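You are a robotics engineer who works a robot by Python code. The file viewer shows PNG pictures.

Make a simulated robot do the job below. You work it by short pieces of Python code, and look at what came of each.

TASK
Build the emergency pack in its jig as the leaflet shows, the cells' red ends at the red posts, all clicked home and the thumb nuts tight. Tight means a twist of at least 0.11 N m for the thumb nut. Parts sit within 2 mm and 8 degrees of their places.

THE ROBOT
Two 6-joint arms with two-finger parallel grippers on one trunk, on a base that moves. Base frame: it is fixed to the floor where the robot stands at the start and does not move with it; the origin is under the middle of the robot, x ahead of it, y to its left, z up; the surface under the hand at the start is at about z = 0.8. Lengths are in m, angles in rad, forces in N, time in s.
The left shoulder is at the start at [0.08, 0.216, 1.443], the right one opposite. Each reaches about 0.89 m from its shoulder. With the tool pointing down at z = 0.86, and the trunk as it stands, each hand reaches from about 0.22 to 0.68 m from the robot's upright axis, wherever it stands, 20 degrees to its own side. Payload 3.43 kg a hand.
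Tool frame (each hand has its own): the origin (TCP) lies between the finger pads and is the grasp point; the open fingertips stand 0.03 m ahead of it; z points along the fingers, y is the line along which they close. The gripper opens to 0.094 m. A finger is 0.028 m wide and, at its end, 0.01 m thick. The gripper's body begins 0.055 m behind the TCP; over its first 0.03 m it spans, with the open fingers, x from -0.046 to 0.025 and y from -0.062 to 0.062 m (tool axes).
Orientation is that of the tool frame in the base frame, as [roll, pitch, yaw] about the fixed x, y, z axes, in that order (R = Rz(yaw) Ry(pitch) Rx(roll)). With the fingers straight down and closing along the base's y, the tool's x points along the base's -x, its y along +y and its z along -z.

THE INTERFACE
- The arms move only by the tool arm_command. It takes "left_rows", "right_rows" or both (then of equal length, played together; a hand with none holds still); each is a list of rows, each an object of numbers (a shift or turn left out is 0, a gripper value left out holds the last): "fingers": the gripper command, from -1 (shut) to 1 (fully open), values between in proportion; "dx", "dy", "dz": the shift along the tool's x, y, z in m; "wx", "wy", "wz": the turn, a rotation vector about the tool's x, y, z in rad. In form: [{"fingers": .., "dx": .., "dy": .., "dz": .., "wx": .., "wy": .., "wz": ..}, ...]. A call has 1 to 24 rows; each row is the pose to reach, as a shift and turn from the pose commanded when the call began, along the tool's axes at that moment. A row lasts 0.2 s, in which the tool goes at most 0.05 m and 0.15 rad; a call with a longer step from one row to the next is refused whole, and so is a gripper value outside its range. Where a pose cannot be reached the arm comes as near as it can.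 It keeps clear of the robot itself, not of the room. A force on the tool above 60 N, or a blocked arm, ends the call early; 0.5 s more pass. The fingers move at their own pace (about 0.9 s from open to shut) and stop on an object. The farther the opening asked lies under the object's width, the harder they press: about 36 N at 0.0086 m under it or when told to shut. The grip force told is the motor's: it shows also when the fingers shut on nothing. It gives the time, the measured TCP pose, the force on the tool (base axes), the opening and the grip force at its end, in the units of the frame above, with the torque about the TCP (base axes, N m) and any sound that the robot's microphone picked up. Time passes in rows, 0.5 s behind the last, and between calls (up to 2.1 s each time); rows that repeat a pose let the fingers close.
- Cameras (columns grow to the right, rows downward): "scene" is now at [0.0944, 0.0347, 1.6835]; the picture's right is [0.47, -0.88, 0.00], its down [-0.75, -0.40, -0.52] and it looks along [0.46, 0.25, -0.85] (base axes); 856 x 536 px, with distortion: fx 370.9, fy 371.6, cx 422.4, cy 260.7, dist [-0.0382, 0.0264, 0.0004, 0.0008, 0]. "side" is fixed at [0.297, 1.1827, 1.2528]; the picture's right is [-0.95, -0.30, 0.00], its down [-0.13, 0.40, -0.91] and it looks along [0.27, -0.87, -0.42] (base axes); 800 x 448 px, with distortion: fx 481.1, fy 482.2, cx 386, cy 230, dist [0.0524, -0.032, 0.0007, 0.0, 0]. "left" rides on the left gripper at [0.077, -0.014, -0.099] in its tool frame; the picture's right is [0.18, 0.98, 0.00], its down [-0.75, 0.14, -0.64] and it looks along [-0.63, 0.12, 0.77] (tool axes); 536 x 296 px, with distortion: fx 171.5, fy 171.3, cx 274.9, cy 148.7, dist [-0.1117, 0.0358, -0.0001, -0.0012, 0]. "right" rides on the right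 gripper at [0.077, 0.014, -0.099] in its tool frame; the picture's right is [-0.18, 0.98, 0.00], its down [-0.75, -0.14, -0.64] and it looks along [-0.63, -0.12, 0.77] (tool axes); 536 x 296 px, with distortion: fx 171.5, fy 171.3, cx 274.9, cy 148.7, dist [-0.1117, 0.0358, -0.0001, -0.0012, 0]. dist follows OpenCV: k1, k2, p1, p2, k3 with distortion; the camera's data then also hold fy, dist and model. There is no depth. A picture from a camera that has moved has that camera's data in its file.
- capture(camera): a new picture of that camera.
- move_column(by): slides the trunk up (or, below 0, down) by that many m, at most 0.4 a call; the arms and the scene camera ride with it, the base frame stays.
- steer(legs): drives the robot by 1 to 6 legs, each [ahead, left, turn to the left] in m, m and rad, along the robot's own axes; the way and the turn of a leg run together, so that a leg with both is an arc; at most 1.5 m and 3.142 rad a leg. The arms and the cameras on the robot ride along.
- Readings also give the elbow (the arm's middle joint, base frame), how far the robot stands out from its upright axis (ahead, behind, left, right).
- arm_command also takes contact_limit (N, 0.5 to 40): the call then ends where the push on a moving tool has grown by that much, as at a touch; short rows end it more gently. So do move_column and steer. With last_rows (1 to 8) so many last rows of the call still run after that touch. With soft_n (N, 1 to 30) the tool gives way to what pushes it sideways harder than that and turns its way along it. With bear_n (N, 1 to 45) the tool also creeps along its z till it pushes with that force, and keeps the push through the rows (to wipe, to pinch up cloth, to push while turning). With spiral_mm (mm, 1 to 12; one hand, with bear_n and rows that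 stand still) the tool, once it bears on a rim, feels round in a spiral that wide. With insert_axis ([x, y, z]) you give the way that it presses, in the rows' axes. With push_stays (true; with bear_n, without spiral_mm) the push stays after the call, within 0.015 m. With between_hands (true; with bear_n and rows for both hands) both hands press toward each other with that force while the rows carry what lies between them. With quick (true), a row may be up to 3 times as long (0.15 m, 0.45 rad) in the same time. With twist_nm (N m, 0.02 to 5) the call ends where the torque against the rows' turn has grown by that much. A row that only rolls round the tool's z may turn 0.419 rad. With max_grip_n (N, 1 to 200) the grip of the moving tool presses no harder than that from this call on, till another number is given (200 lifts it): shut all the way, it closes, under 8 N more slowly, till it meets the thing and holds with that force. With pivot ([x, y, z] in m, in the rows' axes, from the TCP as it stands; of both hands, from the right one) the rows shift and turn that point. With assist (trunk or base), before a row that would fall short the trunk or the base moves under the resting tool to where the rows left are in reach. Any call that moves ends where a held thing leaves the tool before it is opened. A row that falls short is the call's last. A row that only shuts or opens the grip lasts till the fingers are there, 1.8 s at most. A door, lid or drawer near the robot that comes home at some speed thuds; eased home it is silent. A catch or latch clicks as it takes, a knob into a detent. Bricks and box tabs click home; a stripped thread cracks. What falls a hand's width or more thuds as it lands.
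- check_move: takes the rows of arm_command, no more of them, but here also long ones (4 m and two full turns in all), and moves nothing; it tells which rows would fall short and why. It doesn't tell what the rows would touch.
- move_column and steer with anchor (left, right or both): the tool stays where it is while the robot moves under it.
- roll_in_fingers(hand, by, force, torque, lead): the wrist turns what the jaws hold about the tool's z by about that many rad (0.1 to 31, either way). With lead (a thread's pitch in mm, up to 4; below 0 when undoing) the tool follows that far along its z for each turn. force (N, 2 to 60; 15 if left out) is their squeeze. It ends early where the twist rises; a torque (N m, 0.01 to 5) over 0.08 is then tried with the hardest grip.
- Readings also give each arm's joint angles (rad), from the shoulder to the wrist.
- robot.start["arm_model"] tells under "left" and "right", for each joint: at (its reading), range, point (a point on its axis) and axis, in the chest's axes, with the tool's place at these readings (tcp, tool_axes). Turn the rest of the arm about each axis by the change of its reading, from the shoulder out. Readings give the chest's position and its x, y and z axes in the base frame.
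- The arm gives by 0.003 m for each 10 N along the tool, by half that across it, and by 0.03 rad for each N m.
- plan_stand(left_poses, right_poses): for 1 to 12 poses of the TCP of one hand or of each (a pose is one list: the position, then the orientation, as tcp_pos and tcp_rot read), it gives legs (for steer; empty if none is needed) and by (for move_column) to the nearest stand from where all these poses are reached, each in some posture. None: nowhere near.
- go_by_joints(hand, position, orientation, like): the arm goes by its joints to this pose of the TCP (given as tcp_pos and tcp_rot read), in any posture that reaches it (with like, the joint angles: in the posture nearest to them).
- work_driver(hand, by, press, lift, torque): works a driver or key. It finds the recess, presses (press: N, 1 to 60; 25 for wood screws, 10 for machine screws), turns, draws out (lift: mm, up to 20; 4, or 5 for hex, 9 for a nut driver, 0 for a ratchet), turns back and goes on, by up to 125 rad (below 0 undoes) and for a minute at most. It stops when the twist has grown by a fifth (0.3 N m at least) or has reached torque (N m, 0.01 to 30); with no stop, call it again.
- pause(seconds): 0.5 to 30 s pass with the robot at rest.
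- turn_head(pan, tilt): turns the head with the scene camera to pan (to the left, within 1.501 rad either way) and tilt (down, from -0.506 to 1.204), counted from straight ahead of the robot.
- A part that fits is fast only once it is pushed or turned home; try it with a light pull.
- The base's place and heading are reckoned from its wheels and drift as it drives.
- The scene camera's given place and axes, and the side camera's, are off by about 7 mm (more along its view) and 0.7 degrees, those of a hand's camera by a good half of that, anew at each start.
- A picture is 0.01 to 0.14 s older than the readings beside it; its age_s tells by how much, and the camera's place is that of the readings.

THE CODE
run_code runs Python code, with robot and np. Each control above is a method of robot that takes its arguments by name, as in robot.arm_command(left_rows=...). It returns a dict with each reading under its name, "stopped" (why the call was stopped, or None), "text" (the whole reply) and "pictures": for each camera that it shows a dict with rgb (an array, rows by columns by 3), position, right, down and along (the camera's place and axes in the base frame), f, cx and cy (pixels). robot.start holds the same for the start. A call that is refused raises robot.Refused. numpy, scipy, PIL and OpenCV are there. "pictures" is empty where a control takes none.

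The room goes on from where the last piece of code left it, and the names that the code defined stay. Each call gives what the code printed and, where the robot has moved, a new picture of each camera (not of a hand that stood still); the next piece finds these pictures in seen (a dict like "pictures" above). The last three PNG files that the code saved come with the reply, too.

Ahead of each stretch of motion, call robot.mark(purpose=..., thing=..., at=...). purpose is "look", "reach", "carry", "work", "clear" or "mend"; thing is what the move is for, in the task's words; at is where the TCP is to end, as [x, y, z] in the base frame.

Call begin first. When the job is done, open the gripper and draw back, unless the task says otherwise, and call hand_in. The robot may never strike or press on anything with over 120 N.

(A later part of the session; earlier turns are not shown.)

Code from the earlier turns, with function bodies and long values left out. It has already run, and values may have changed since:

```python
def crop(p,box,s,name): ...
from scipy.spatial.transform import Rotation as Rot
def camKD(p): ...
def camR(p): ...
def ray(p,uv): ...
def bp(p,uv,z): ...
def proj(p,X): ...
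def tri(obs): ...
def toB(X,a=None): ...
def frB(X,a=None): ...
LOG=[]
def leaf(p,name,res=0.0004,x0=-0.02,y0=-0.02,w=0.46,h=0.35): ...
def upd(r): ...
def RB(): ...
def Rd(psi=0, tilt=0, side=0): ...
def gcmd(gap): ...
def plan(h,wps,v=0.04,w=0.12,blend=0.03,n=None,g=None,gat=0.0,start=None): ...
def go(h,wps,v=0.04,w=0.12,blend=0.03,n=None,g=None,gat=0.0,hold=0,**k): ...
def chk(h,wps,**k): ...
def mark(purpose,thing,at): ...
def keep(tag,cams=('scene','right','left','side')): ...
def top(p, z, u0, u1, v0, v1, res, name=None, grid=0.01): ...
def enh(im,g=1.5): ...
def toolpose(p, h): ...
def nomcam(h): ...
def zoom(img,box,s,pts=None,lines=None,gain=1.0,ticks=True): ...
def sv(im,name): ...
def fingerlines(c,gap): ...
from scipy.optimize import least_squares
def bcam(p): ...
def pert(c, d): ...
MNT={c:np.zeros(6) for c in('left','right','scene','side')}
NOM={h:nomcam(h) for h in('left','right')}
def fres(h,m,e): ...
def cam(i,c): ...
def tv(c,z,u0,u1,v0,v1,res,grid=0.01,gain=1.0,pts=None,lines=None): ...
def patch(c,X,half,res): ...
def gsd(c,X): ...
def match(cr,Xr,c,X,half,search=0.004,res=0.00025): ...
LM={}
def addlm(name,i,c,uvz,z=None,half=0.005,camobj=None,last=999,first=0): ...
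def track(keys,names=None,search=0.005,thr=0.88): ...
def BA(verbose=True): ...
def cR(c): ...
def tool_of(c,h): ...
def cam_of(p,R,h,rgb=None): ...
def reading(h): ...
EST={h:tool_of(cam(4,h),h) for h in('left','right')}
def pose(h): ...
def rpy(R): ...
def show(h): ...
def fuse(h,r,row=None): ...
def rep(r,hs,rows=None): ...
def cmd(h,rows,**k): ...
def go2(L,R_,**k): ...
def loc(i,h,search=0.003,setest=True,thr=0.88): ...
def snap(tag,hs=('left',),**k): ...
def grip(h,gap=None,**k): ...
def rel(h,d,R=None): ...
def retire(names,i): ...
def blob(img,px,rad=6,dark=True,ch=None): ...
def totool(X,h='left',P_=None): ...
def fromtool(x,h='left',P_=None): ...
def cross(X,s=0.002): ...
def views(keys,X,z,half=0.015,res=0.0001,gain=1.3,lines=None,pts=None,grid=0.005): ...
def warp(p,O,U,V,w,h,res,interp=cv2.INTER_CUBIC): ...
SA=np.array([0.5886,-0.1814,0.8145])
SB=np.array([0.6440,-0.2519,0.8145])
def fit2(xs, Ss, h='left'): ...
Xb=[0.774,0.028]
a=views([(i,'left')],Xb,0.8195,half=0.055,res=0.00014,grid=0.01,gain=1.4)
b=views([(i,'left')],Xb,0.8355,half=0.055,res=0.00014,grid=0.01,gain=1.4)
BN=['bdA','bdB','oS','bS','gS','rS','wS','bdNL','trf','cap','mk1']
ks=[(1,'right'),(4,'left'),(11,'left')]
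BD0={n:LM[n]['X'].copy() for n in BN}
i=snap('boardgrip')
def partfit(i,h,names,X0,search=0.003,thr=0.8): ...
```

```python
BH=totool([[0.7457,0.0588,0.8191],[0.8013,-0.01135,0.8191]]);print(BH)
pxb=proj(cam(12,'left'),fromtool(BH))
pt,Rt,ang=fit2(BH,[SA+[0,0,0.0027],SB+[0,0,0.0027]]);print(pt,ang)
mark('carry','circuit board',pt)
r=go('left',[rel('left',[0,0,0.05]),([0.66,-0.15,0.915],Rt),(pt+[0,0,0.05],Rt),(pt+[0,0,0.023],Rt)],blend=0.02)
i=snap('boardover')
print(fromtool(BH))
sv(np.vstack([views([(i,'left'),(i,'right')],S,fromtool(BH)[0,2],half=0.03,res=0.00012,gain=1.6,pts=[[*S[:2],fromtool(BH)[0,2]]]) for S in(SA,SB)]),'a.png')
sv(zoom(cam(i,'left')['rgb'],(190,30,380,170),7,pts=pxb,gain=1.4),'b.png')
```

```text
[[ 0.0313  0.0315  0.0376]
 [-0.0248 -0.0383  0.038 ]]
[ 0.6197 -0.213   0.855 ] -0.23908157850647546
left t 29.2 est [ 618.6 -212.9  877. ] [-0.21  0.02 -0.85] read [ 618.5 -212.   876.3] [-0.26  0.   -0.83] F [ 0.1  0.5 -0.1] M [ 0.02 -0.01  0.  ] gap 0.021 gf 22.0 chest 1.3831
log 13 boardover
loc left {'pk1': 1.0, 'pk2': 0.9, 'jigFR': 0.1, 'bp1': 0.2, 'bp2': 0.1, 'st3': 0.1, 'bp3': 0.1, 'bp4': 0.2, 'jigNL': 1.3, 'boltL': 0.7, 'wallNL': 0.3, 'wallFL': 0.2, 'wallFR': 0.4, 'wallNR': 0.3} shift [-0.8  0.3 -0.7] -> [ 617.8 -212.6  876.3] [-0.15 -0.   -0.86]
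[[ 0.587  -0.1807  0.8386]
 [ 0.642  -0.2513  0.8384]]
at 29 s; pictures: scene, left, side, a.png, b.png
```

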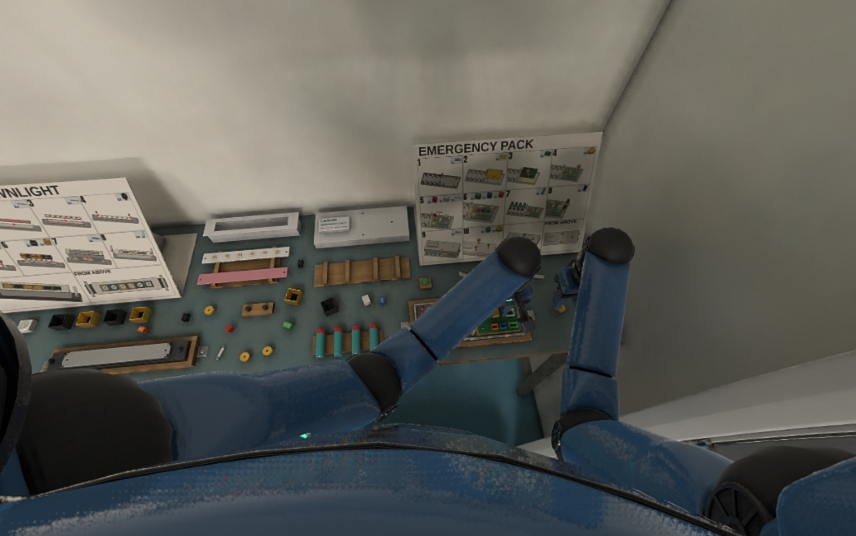

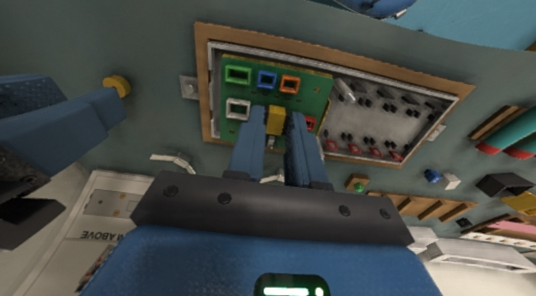

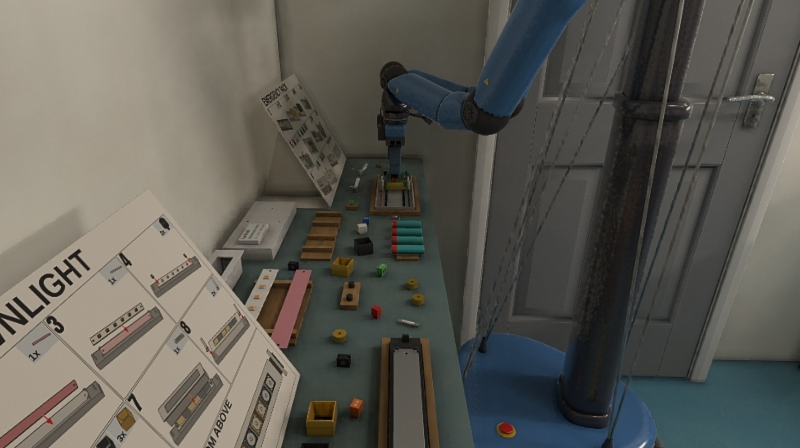

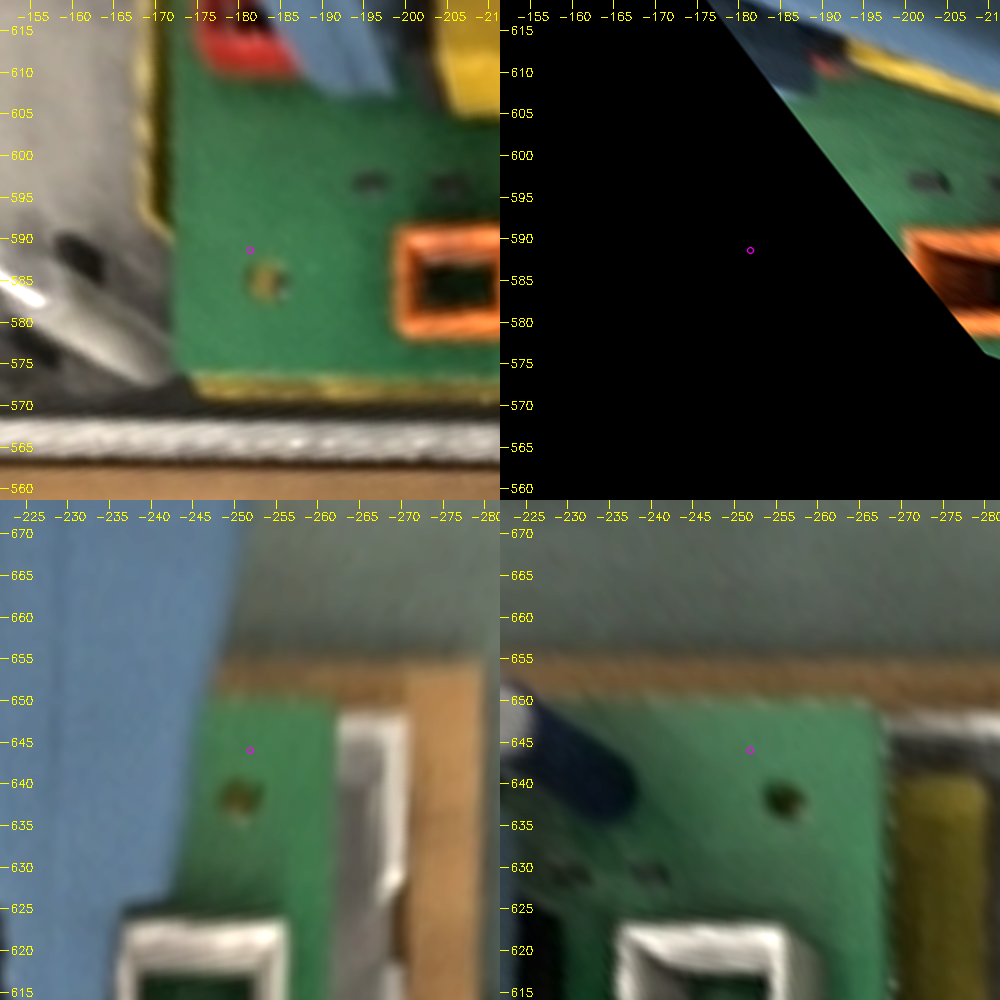

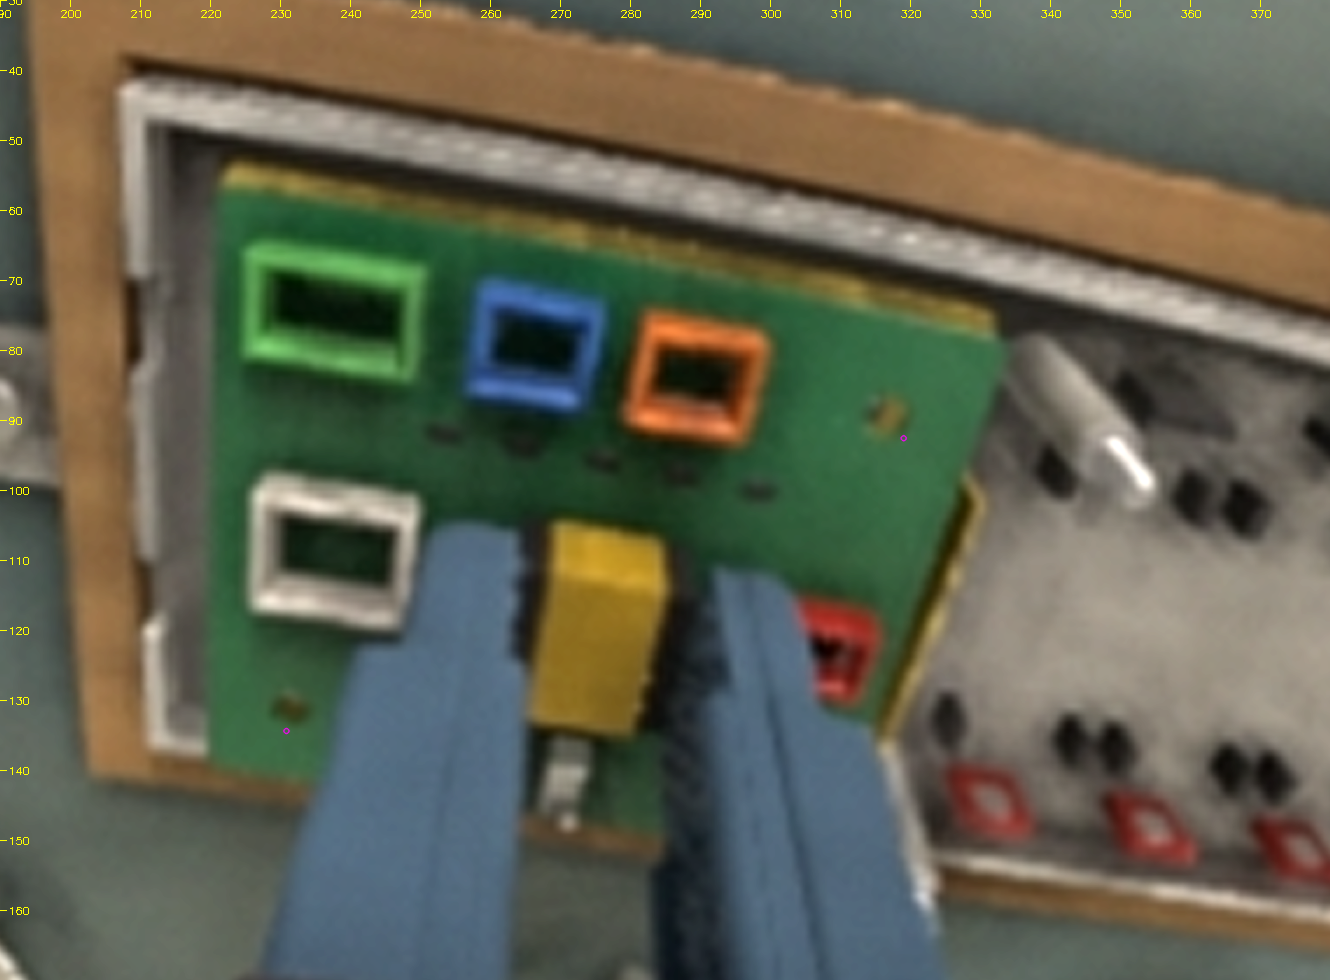

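```python
c=cam(13,'left');cr=cam(13,'right')
now=robot.capture(camera='left')['pictures']['left']
# rigid fit of the board: rotation vector and shift against its pose on the rack
def rigidfit(X0,obs,T0,R0=np.eye(3),pr=(0.01,0.05)):
    ctr=np.mean(list(X0.values()),0)
    def tf(x,X): return (np.array(X)-ctr)@(Rot.from_rotvec(x[3:]).as_matrix()@R0).T+ctr+T0+x[:3]
    def f(x):
        e=np.concatenate([proj(cc,tf(x,X0[n]))-q for cc,n,q in obs])/0.25
        return np.r_[np.sign(e)*np.sqrt(4*np.log1p(e*e/4)),x[:3]/pr[0],x[3:]/pr[1]]
    s=least_squares(f,np.zeros(6),x_scale=1e-3)
    print('fit',(s.x[:3]*1000).round(1),np.degrees(s.x[3:]).round(2),[(n,round(float(np.linalg.norm(proj(cc,tf(s.x,X0[n]))-q)),1)) for cc,n,q in obs])
    return {n:tf(s.x,X) for n,X in X0.items()},(lambda X:tf(s.x,X))
T0=(SA+SB)/2-(BD0['bdA']+BD0['bdB'])/2;T0[2]=0.834-0.8191;T0[0]-=0.002
G={n:X+T0 for n,X in BD0.items()}
ol=partfit(13,'left',BN,G,0.004,0.75);orr=partfit(13,'right',BN,G,0.004,0.75)
obs=[(c,n,o[0]) for n,o in ol.items()]+[(cr,n,o[0]) for n,o in orr.items()]
G,tfb=rigidfit(BD0,obs,T0)
print(tfb([[0.7458,0.0598,0.8191],[0.80105,-0.0103,0.8191]]),totool(G['trf']))
c2=dict(c);c2['rgb']=now['rgb']
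for n in('oS','gS','wS'):print(n,match(c,G[n],c2,G[n],0.009,0.003)[0]-proj(c,G[n]))
```

```text
bdB [231.4018 131.47  ] [-0.1 -0.   0. ] 0.82
oS [289.3809  84.7695] [-1.   0.2  0. ] 0.95
bS [266.2074  80.2484] [-1.2  0.7  0. ] 0.91
gS [237.2299  74.8765] [-1.3  1.2  0. ] 0.87
mk1 [276.2364  95.8165] [-0.4  0.4  0. ] 0.8
bdB [407.1772 112.1344] [-0.8 -0.1  0. ] 0.95
bS [477.3479  33.9838] [-1.  -2.7  0. ] 0.83
gS [437.6246  42.3818] [-1.2 -2.8  0. ] 0.79
wS [425.0801  84.9605] [-1.5 -1.7  0. ] 0.77
fit [-0.1  0.4 -1.7] [ 1.92 -3.52 -0.34] [('bdB', 0.6), ('oS', 0.2), ('bS', 0.2), ('gS', 0.3), ('mk1', 0.2), ('bdB', 0.5), ('bS', 0.1), ('gS', 0.2), ('wS', 0.3)]
[[ 0.587  -0.1808  0.8324]
 [ 0.6418 -0.2513  0.8334]] [ 0.0014 -0.0004  0.027 ]
oS [-0.0104 -0.0014]
gS [-0.0022  0.0042]
wS [-0.      0.0018]
at 29 s; pictures: none, as the robot has not moved
```

```python
hb=tfb([[0.7458,0.0598,0.8191],[0.80105,-0.0103,0.8191]])
d=((SA+SB)/2-hb.mean(0));d[2]=0;print(d)
R0=EST['left'][1];rows=[]
for f,z in [(0.6,0.0003),(1,0.001),(1,0.003),(1,0.0055),(1,0.008),(1,0.0105),(1,0.0125),(1,0.014)]:
    t=R0.T@(d*f-[0,0,z]);rows.append(dict(dx=float(t[0]),dy=float(t[1]),dz=float(t[2])))
r=cmd('left',rows,contact_limit=3)
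i=snap('boarddown')
sv(np.vstack([views([(i,'left'),(i,'right')],S,0.8175,half=0.03,res=0.00012,gain=1.6,pts=[[*S[:2],0.8175],[*S[:2],0.827]]) for S in(SA,SB)]),'a.png')
sv(zoom(cam(i,'left')['rgb'],(190,30,380,170),7,gain=1.4),'b.png')
```

```text
[ 0.0019 -0.0006  0.    ]
>> stopped in row 8 (left hand): the force on the tool changed by as much as was asked; the commanded pose now lies on the row's line, as far along as the tool got ["stopped in row 8 (left hand): the force on the tool changed by as much as was asked; the commanded pose now lies on the row's line, as far along as the tool got"]
left t 31.4 est [ 621.6 -214.2  864.9] [ 0.04  0.19 -0.79] read [ 620.9 -213.6  864.7] [-0.03  0.23 -0.77] F [ 0.1  0.2 -0.1] M [-0.03  0.01  0.  ] gap 0.0038 gf 0.0 chest 1.3838
log 14 boarddown
loc left {'pk1': 0.6, 'jigFR': 0.0, 'bp1': 0.2, 'bp2': 0.3, 'st3': 0.3, 'bp3': 0.1, 'bp4': 0.0, 'jigNL': 2.0, 'wallNL': 0.3, 'wallFR': 0.5, 'wallNR': 0.3} shift [-0.6  0.1  0.5] -> [ 621.1 -214.1  865.4] [-0.05  0.15 -0.92]
at 31 s; pictures: scene, left, side, a.png, b.png
```

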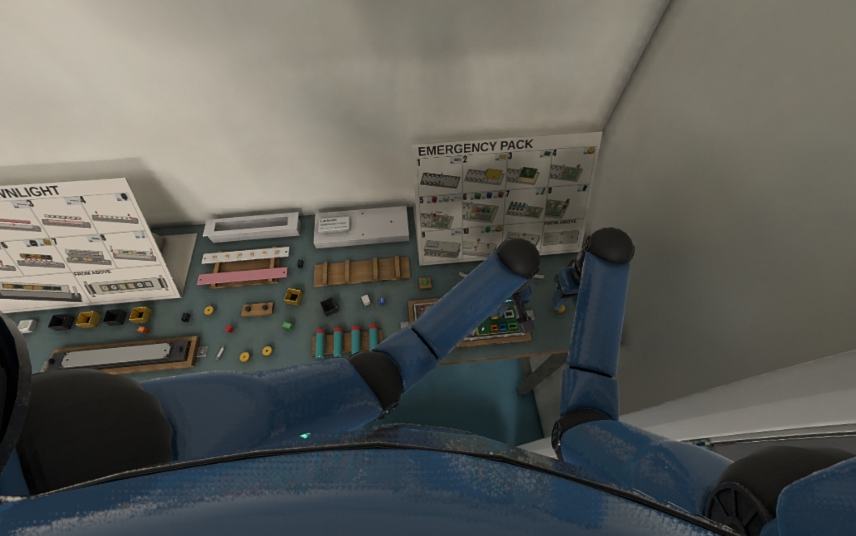

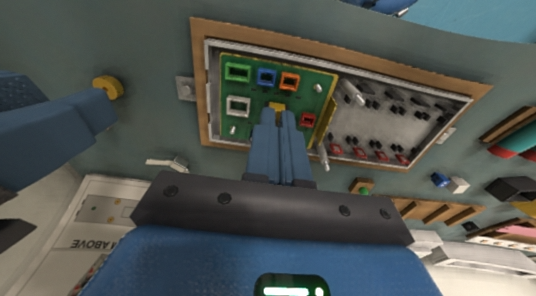

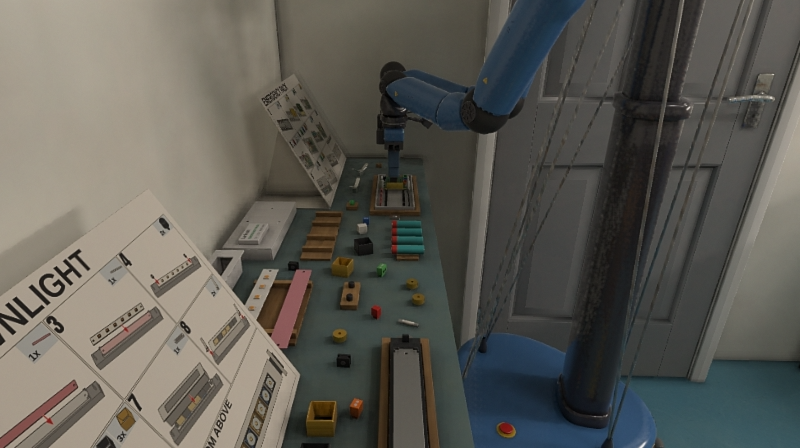

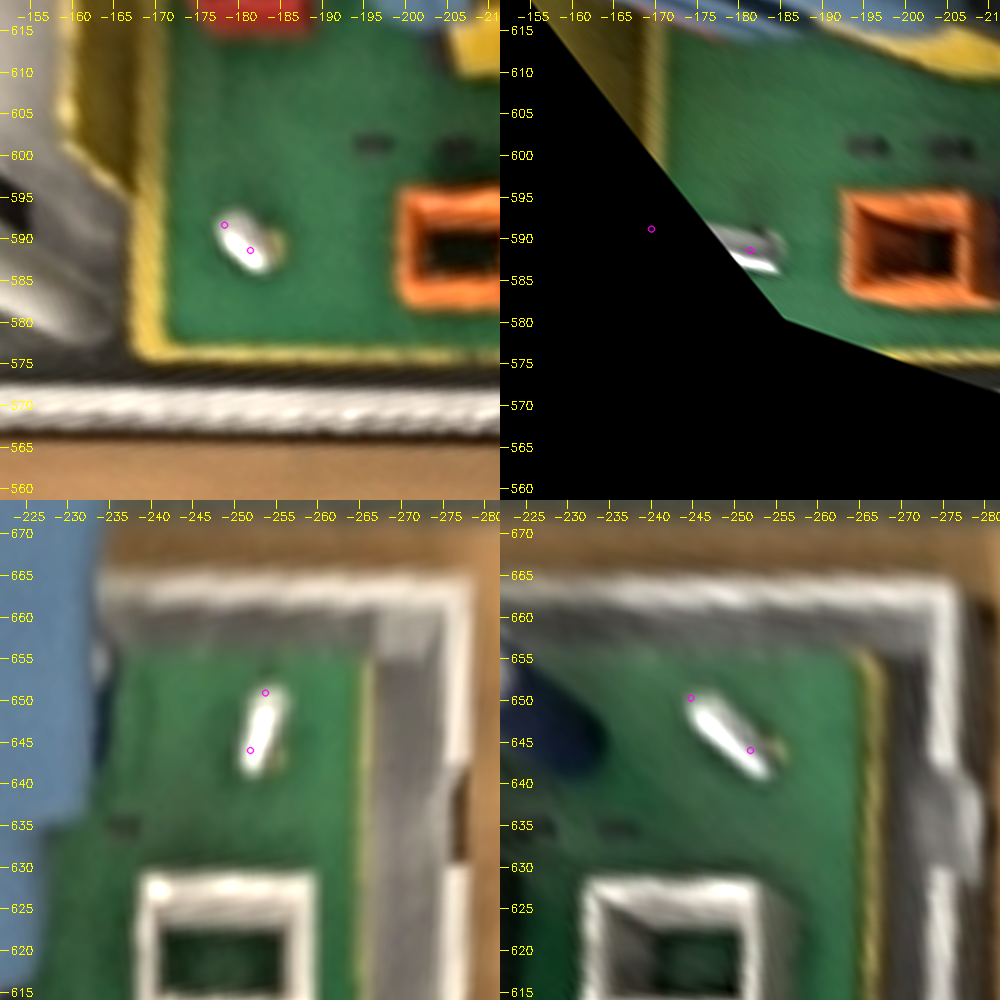

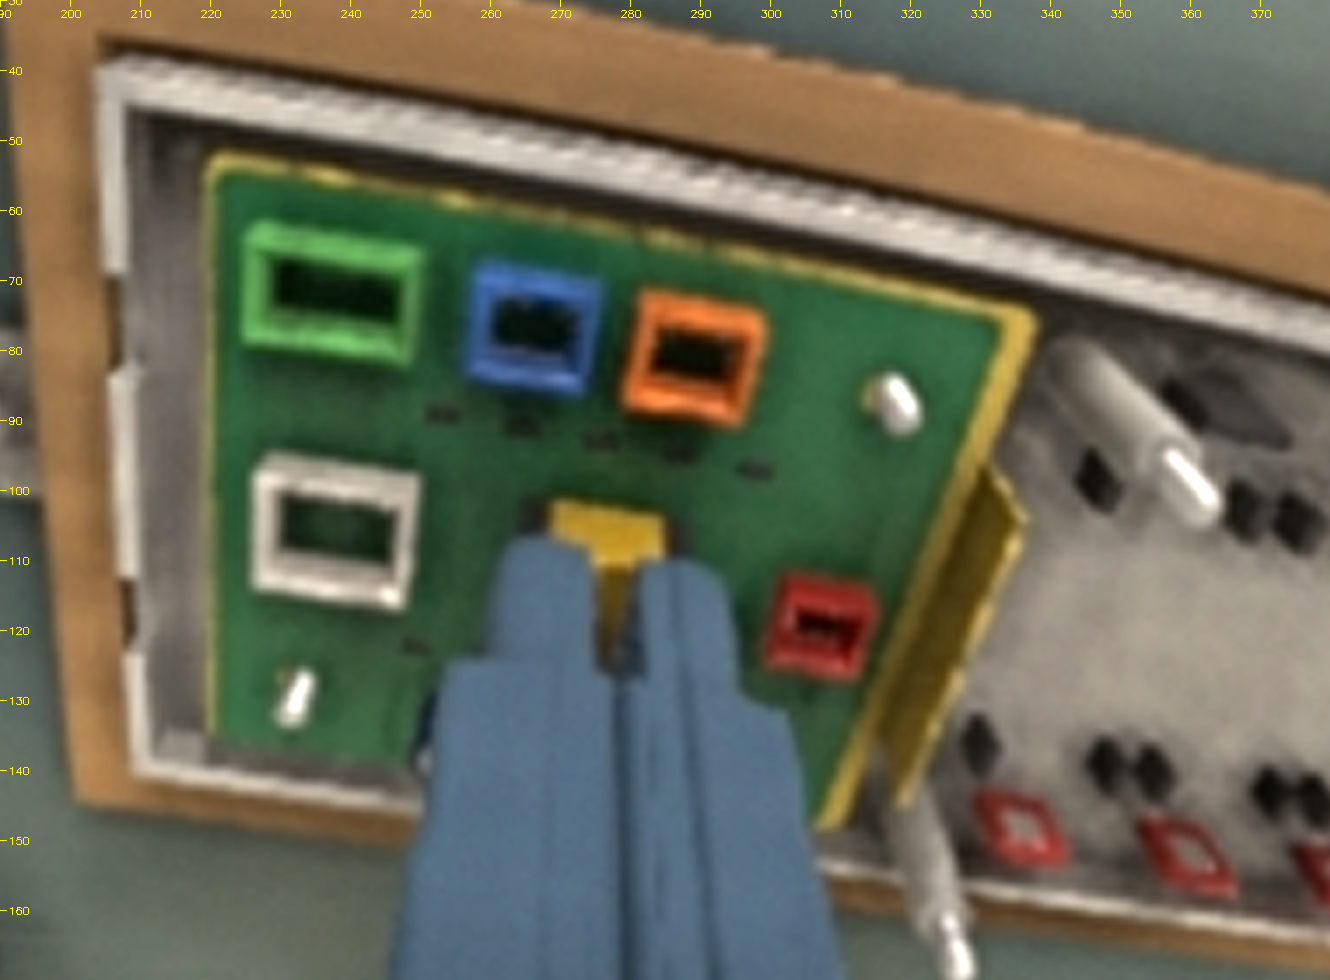

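```python
T0=(SA+SB)/2-(BD0['bdA']+BD0['bdB'])/2;T0[2]=0.8172-0.8191;T0[1]-=0.001
G={n:X+T0 for n,X in BD0.items()}
ns=[n for n in BN if n not in('bdA','bdB')]
ol=partfit(14,'left',ns,G,0.003,0.75);orr=partfit(14,'right',ns,G,0.003,0.75)
obs=[(cam(14,'left'),n,o[0]) for n,o in ol.items()]+[(cam(14,'right'),n,o[0]) for n,o in orr.items()]
G,tfb=rigidfit(BD0,obs,T0,pr=(0.005,0.01))
print(tfb([[0.7458,0.0598,0.8191],[0.80105,-0.0103,0.8191]]))
for n in G:print(n,(G[n]*1000).round(1))
m=pert(NOM['left'],MNT['left'])
a=zoom(cam(12,'left')['rgb'],(240,95,320,165),9,gain=1.8,lines=fingerlines(m,0.0231))
b=zoom(cam(13,'left')['rgb'],(240,95,320,165),9,gain=1.8,lines=fingerlines(m,0.0231))
sv(np.hstack([a,b]),'a.png')
Xn=LM['nutR']['X']
sv(np.hstack([views([(5,'right'),(4,'right'),(10,'left'),(9,'left')],Xn,Xn[2],half=0.022,res=0.00011,gain=1.6,pts=[Xn,Xn-[0,0,0.011]])]),'b.png')
sv(zoom(LOG[1]['pics']['side']['rgb'],(320,255,430,375),10,gain=1.6),'c.png')
```

```text
oS [289.0711  81.9872] [-0.1 -0.1  0. ] 0.95
bS [265.9439  77.7753] [-0.1 -0.3  0. ] 0.9
gS [237.1636  72.4598] [-0.2 -0.4  0. ] 0.88
rS [306.7332 119.9734] [ 0.1 -0.6  0. ] 0.8
wS [237.0351 106.9185] [-0.2 -0.8  0. ] 0.77
mk1 [275.9102  92.6837] [ 0.3 -0.3  0. ] 0.88
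oS [486.6863  29.5128] [0.1 0.8 0. ] 0.86
bS [454.3804  37.6301] [0.1 0.7 0. ] 0.84
gS [421.4723  43.9572] [-0.   0.1  0. ] 0.78
wS [411.5895  82.0923] [-0.1  0.1  0. ] 0.77
cap [426.0029 110.7826] [1.  0.2 0. ] 0.76
fit [-0.2 -0.5  0.9] [ 0.22  0.21 -0.32] [('oS', 0.3), ('bS', 0.2), ('gS', 0.1), ('rS', 0.5), ('wS', 0.3), ('mk1', 0.2), ('oS', 0.1), ('bS', 0.2), ('gS', 0.5), ('wS', 0.1), ('cap', 0.7)]
[[ 0.5885 -0.1829  0.8183]
 [ 0.6433 -0.2533  0.8178]]
bdA [ 588.7 -183.   818.3]
bdB [ 643.3 -253.3  817.7]
oS [ 587.5 -207.8  824.3]
bS [ 587.3 -226.7  824.3]
gS [ 586.6 -249.5  824.5]
rS [ 619.3 -183.5  824.1]
wS [ 617.  -248.2  823.8]
bdNL [ 576.7 -170.6  817.1]
trf [ 619.  -214.5  834.2]
cap [ 644.4 -230.4  830.3]
mk1 [ 600.  -216.2  818.5]
at 31 s; pictures: a.png, b.png, c.png
```

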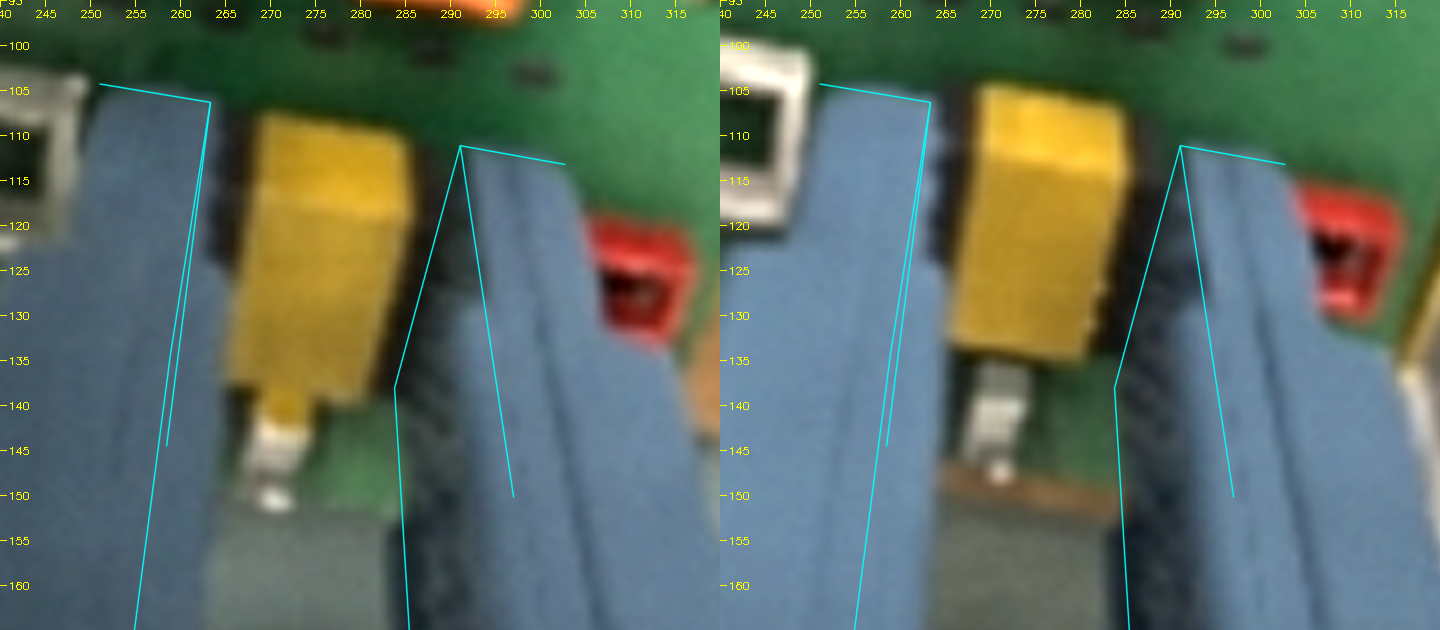

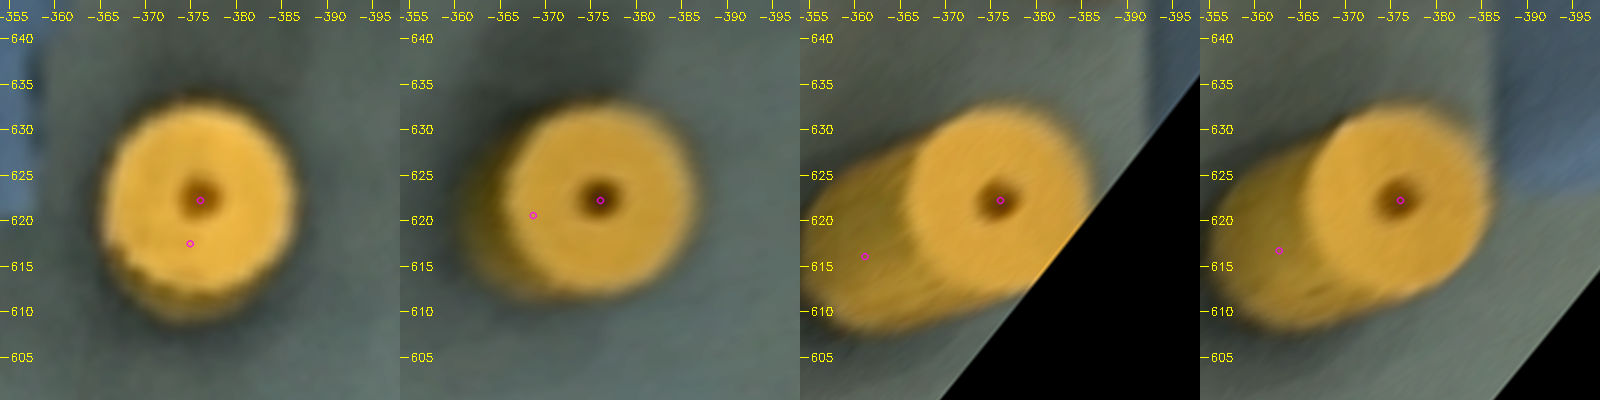

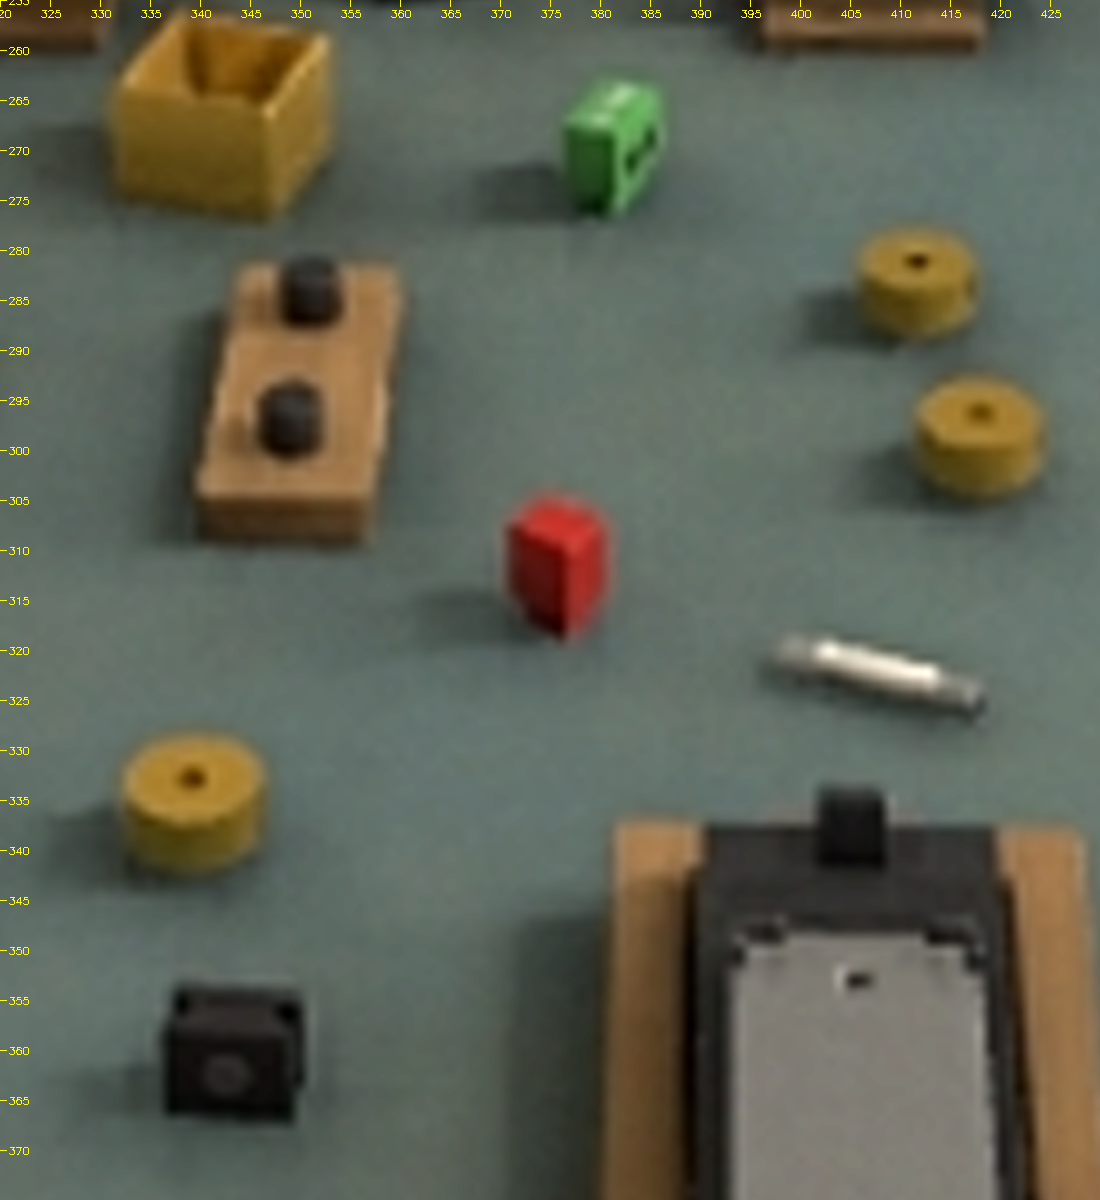

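```python
mark('mend','circuit board',[0.6193,-0.213,0.857])
Rt=Rot.from_euler('z',0.45,degrees=True).as_matrix()@EST['left'][1]
r=go('left',[([0.6195,-0.2132,0.8665],Rt)],n=3,g=0.030,max_grip_n=200)
r=go('left',[([0.6193,-0.2130,0.8572],None)],v=0.006,contact_limit=4)
r=grip('left',0.0195)
i=snap('boardcentre')
ns=[n for n in BN if n not in('bdA','bdB')]
T0=(SA+SB)/2-(BD0['bdA']+BD0['bdB'])/2;T0[2]=0.818-0.8191
G={n:X+T0 for n,X in BD0.items()}
ol=partfit(i,'left',ns,G,0.003,0.75);orr=partfit(i,'right',ns,G,0.003,0.75)
obs=[(cam(i,'left'),n,o[0]) for n,o in ol.items()]+[(cam(i,'right'),n,o[0]) for n,o in orr.items()]
G,tfb=rigidfit(BD0,obs,T0,pr=(0.005,0.01))
print(tfb([[0.7458,0.0598,0.8191],[0.80105,-0.0103,0.8191]]))
sv(np.vstack([views([(i,'left'),(i,'right')],S,0.818,half=0.02,res=0.0001,gain=1.4,pts=[[*S[:2],0.818],[*S[:2],0.827]]) for S in(SA,SB)]),'a.png')
```

```text
left t 32.3 est [ 619.5 -212.7  866.6] [-0.42  0.16 -0.3 ] read [ 619.7 -211.1  866.4] [-0.44  0.17 -0.25] F [-0.2  0.4 -0.5] M [ 0.02 -0.02  0.  ] gap 0.0298 gf 0.0 chest 1.3837
left t 33.4 est [ 619.3 -212.8  857.2] [-0.42  0.17 -0.29] read [ 619.4 -212.4  857. ] [-0.44  0.17 -0.25] F [-0.   0.3 -0.5] M [ 0.01 -0.01 -0.02] gap 0.0298 gf 0.1 chest 1.3837
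left t 34.1 est [ 619.4 -212.9  857.1] [-0.41  0.18 -0.28] read [ 620.  -212.7  857.1] [-0.32  0.17 -0.25] F [-0.8 -0.3 -0.8] M [ 0.01 -0.    0.  ] gap 0.0217 gf 6.4 chest 1.3837
log 15 boardcentre
loc left {'pk2': 2.4, 'jigFR': 0.1, 'bp1': 0.2, 'bp2': 0.3, 'bp3': 0.1, 'bp4': 0.2, 'wallNL': 0.2, 'wallFR': 0.6, 'wallNR': 0.2} shift [ 0.1  0.2 -0.9] -> [ 619.6 -212.7  856.1] [-0.4   0.15 -0.27]
oS [290.0915  87.9174] [-0.3  0.1  0. ] 0.92
bS [266.0122  83.3648] [-0.3  0.2  0. ] 0.9
gS [235.8084  77.5073] [-0.4  0.2  0. ] 0.86
mk1 [276.3143  98.8672] [0.3 0.2 0. ] 0.89
oS [489.083   28.4611] [-0.3  0.   0. ] 0.86
bS [456.2219  37.0372] [-0.3  0.   0. ] 0.84
gS [423.0146  43.6389] [-0.2 -0.4  0. ] 0.8
cap [427.3979 110.3174] [ 0.2 -0.4  0. ] 0.85
fit [-0.2  0.1 -0.1] [ 0.57  0.09 -0.04] [('oS', 0.2), ('bS', 0.2), ('gS', 0.1), ('mk1', 0.6), ('oS', 0.2), ('bS', 0.2), ('gS', 0.3), ('cap', 0.6)]
[[ 0.5884 -0.1814  0.8183]
 [ 0.6436 -0.2515  0.8175]]
at 34 s; pictures: scene, left, side, a.png
```

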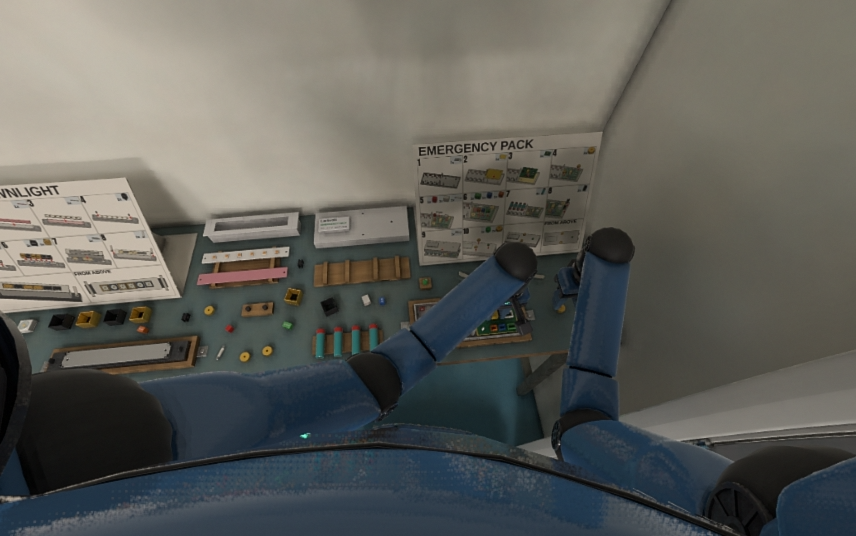

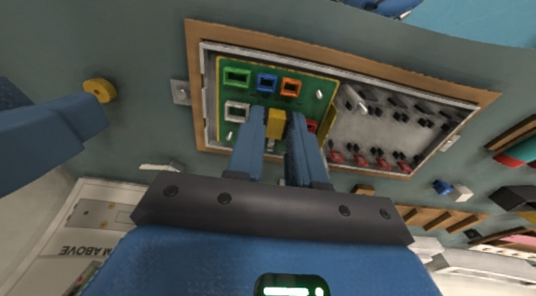

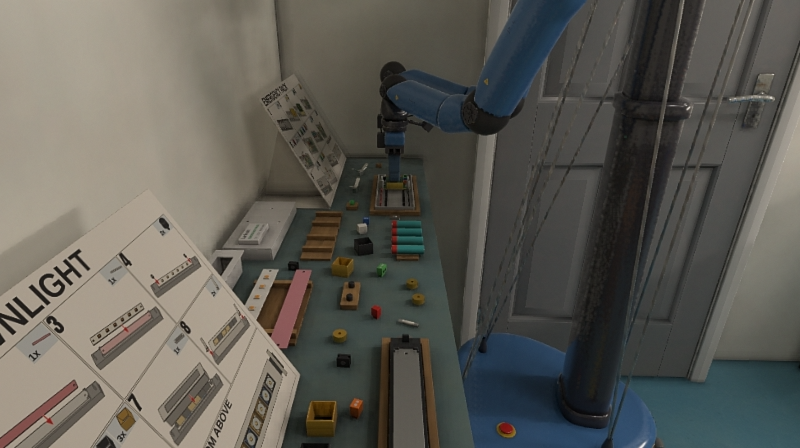

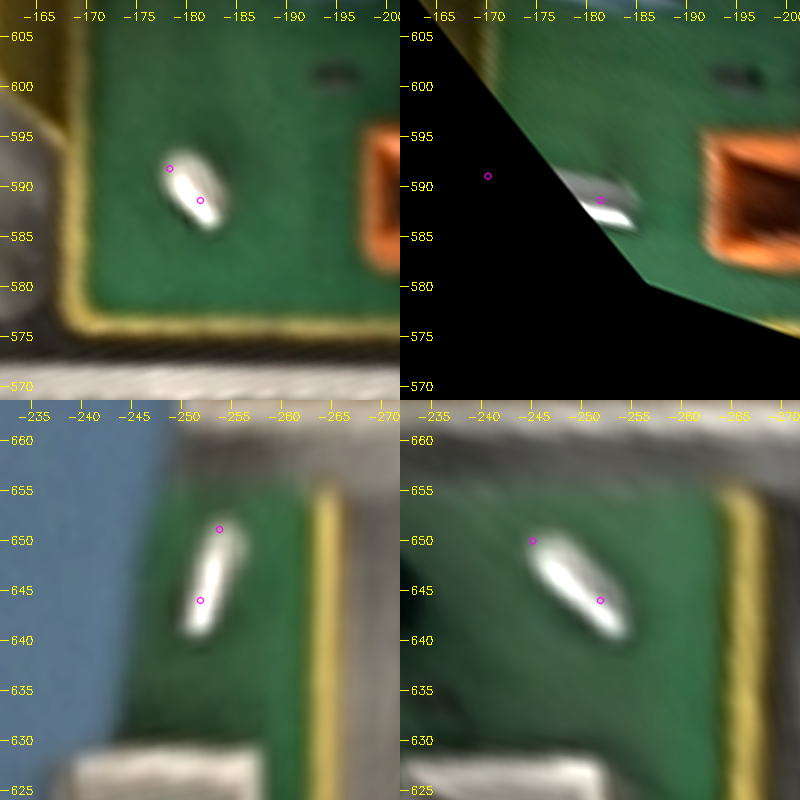

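```python
GB={n:G[n].copy() for n in G}
print(bp(cam(0,'left'),[blob(cam(0,'left')['rgb'],(261.3,102.8),3),blob(cam(0,'left')['rgb'],(288.6,95.3),3)],0.8145))
mark('clear','circuit board',[0.6196,-0.2127,0.90])
r=grip('left',0.029)
mark('reach','thumb nuts',[0.590,0.305,0.838])
Lw=[rel('left',[0,0,0.048]),([0.595,0.25,0.905],None),([0.5905,0.3045,0.868],None)]
chk('left',Lw)
r=go2(dict(wps=Lw,g=0.036,gat=0.3,blend=0.025),dict(wps=[([0.6223,-0.3759,0.8365],None)]))
i=snap('overnuts',('left','right'))
sv(np.hstack([views([(i,'left')],[0.59,0.305],0.8145,half=0.025,res=0.00008,gain=1.4),views([(i,'right')],Xn,Xn[2],half=0.025,res=0.00008,gain=1.4,pts=[Xn])]),'a.png')
sv(tv(cam(i,'scene'),0.818,0.55,0.69,-0.32,0,0.00025,0.02,1.4),'b.png')
```

```text
[[0.5924 0.3062 0.8145]
 [0.5842 0.3552 0.8145]]
left t 35.1 est [ 619.5 -212.9  856.4] [-0.4   0.17 -0.27] read [ 619.2 -212.8  856. ] [-0.32  0.17 -0.25] F [-0.9  0.8 -0.8] M [ 0.01 -0.   -0.02] gap 0.0287 gf 0.2 chest 1.3837
every row is in reach
left t 38.9 est [590.  304.9 870.2] [-0.5  -0.03 -0.28] read [589.2 305.6 870.4] [-0.49 -0.06 -0.2 ] F [-0.3 -0.  -1.1] M [-0.01 -0.02  0.  ] gap 0.0358 gf 0.0 chest 1.3837
right t 38.9 est [ 622.3 -376.   836.7] [ 0.05  0.36 -0.45] read [ 622.9 -376.2  836.6] [-0.03  0.29 -0.6 ] F [-0.7 -0.1 -0.8] M [ 0.02  0.02 -0.01] gap 0.0363 gf 0.1 chest 1.3837
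log 16 overnuts
loc left few []
loc right {'nutR': 0.1, 'bp1': 0.2, 'bp2': 0.6, 'wallFR': 0.2, 'wallNR': 0.0} shift [ 0.3 -0.2 -0.1] -> [ 622.6 -376.2  836.6] [ 0.05  0.35 -0.46]
at 39 s; pictures: scene, right, left, side, a.png, b.png
```

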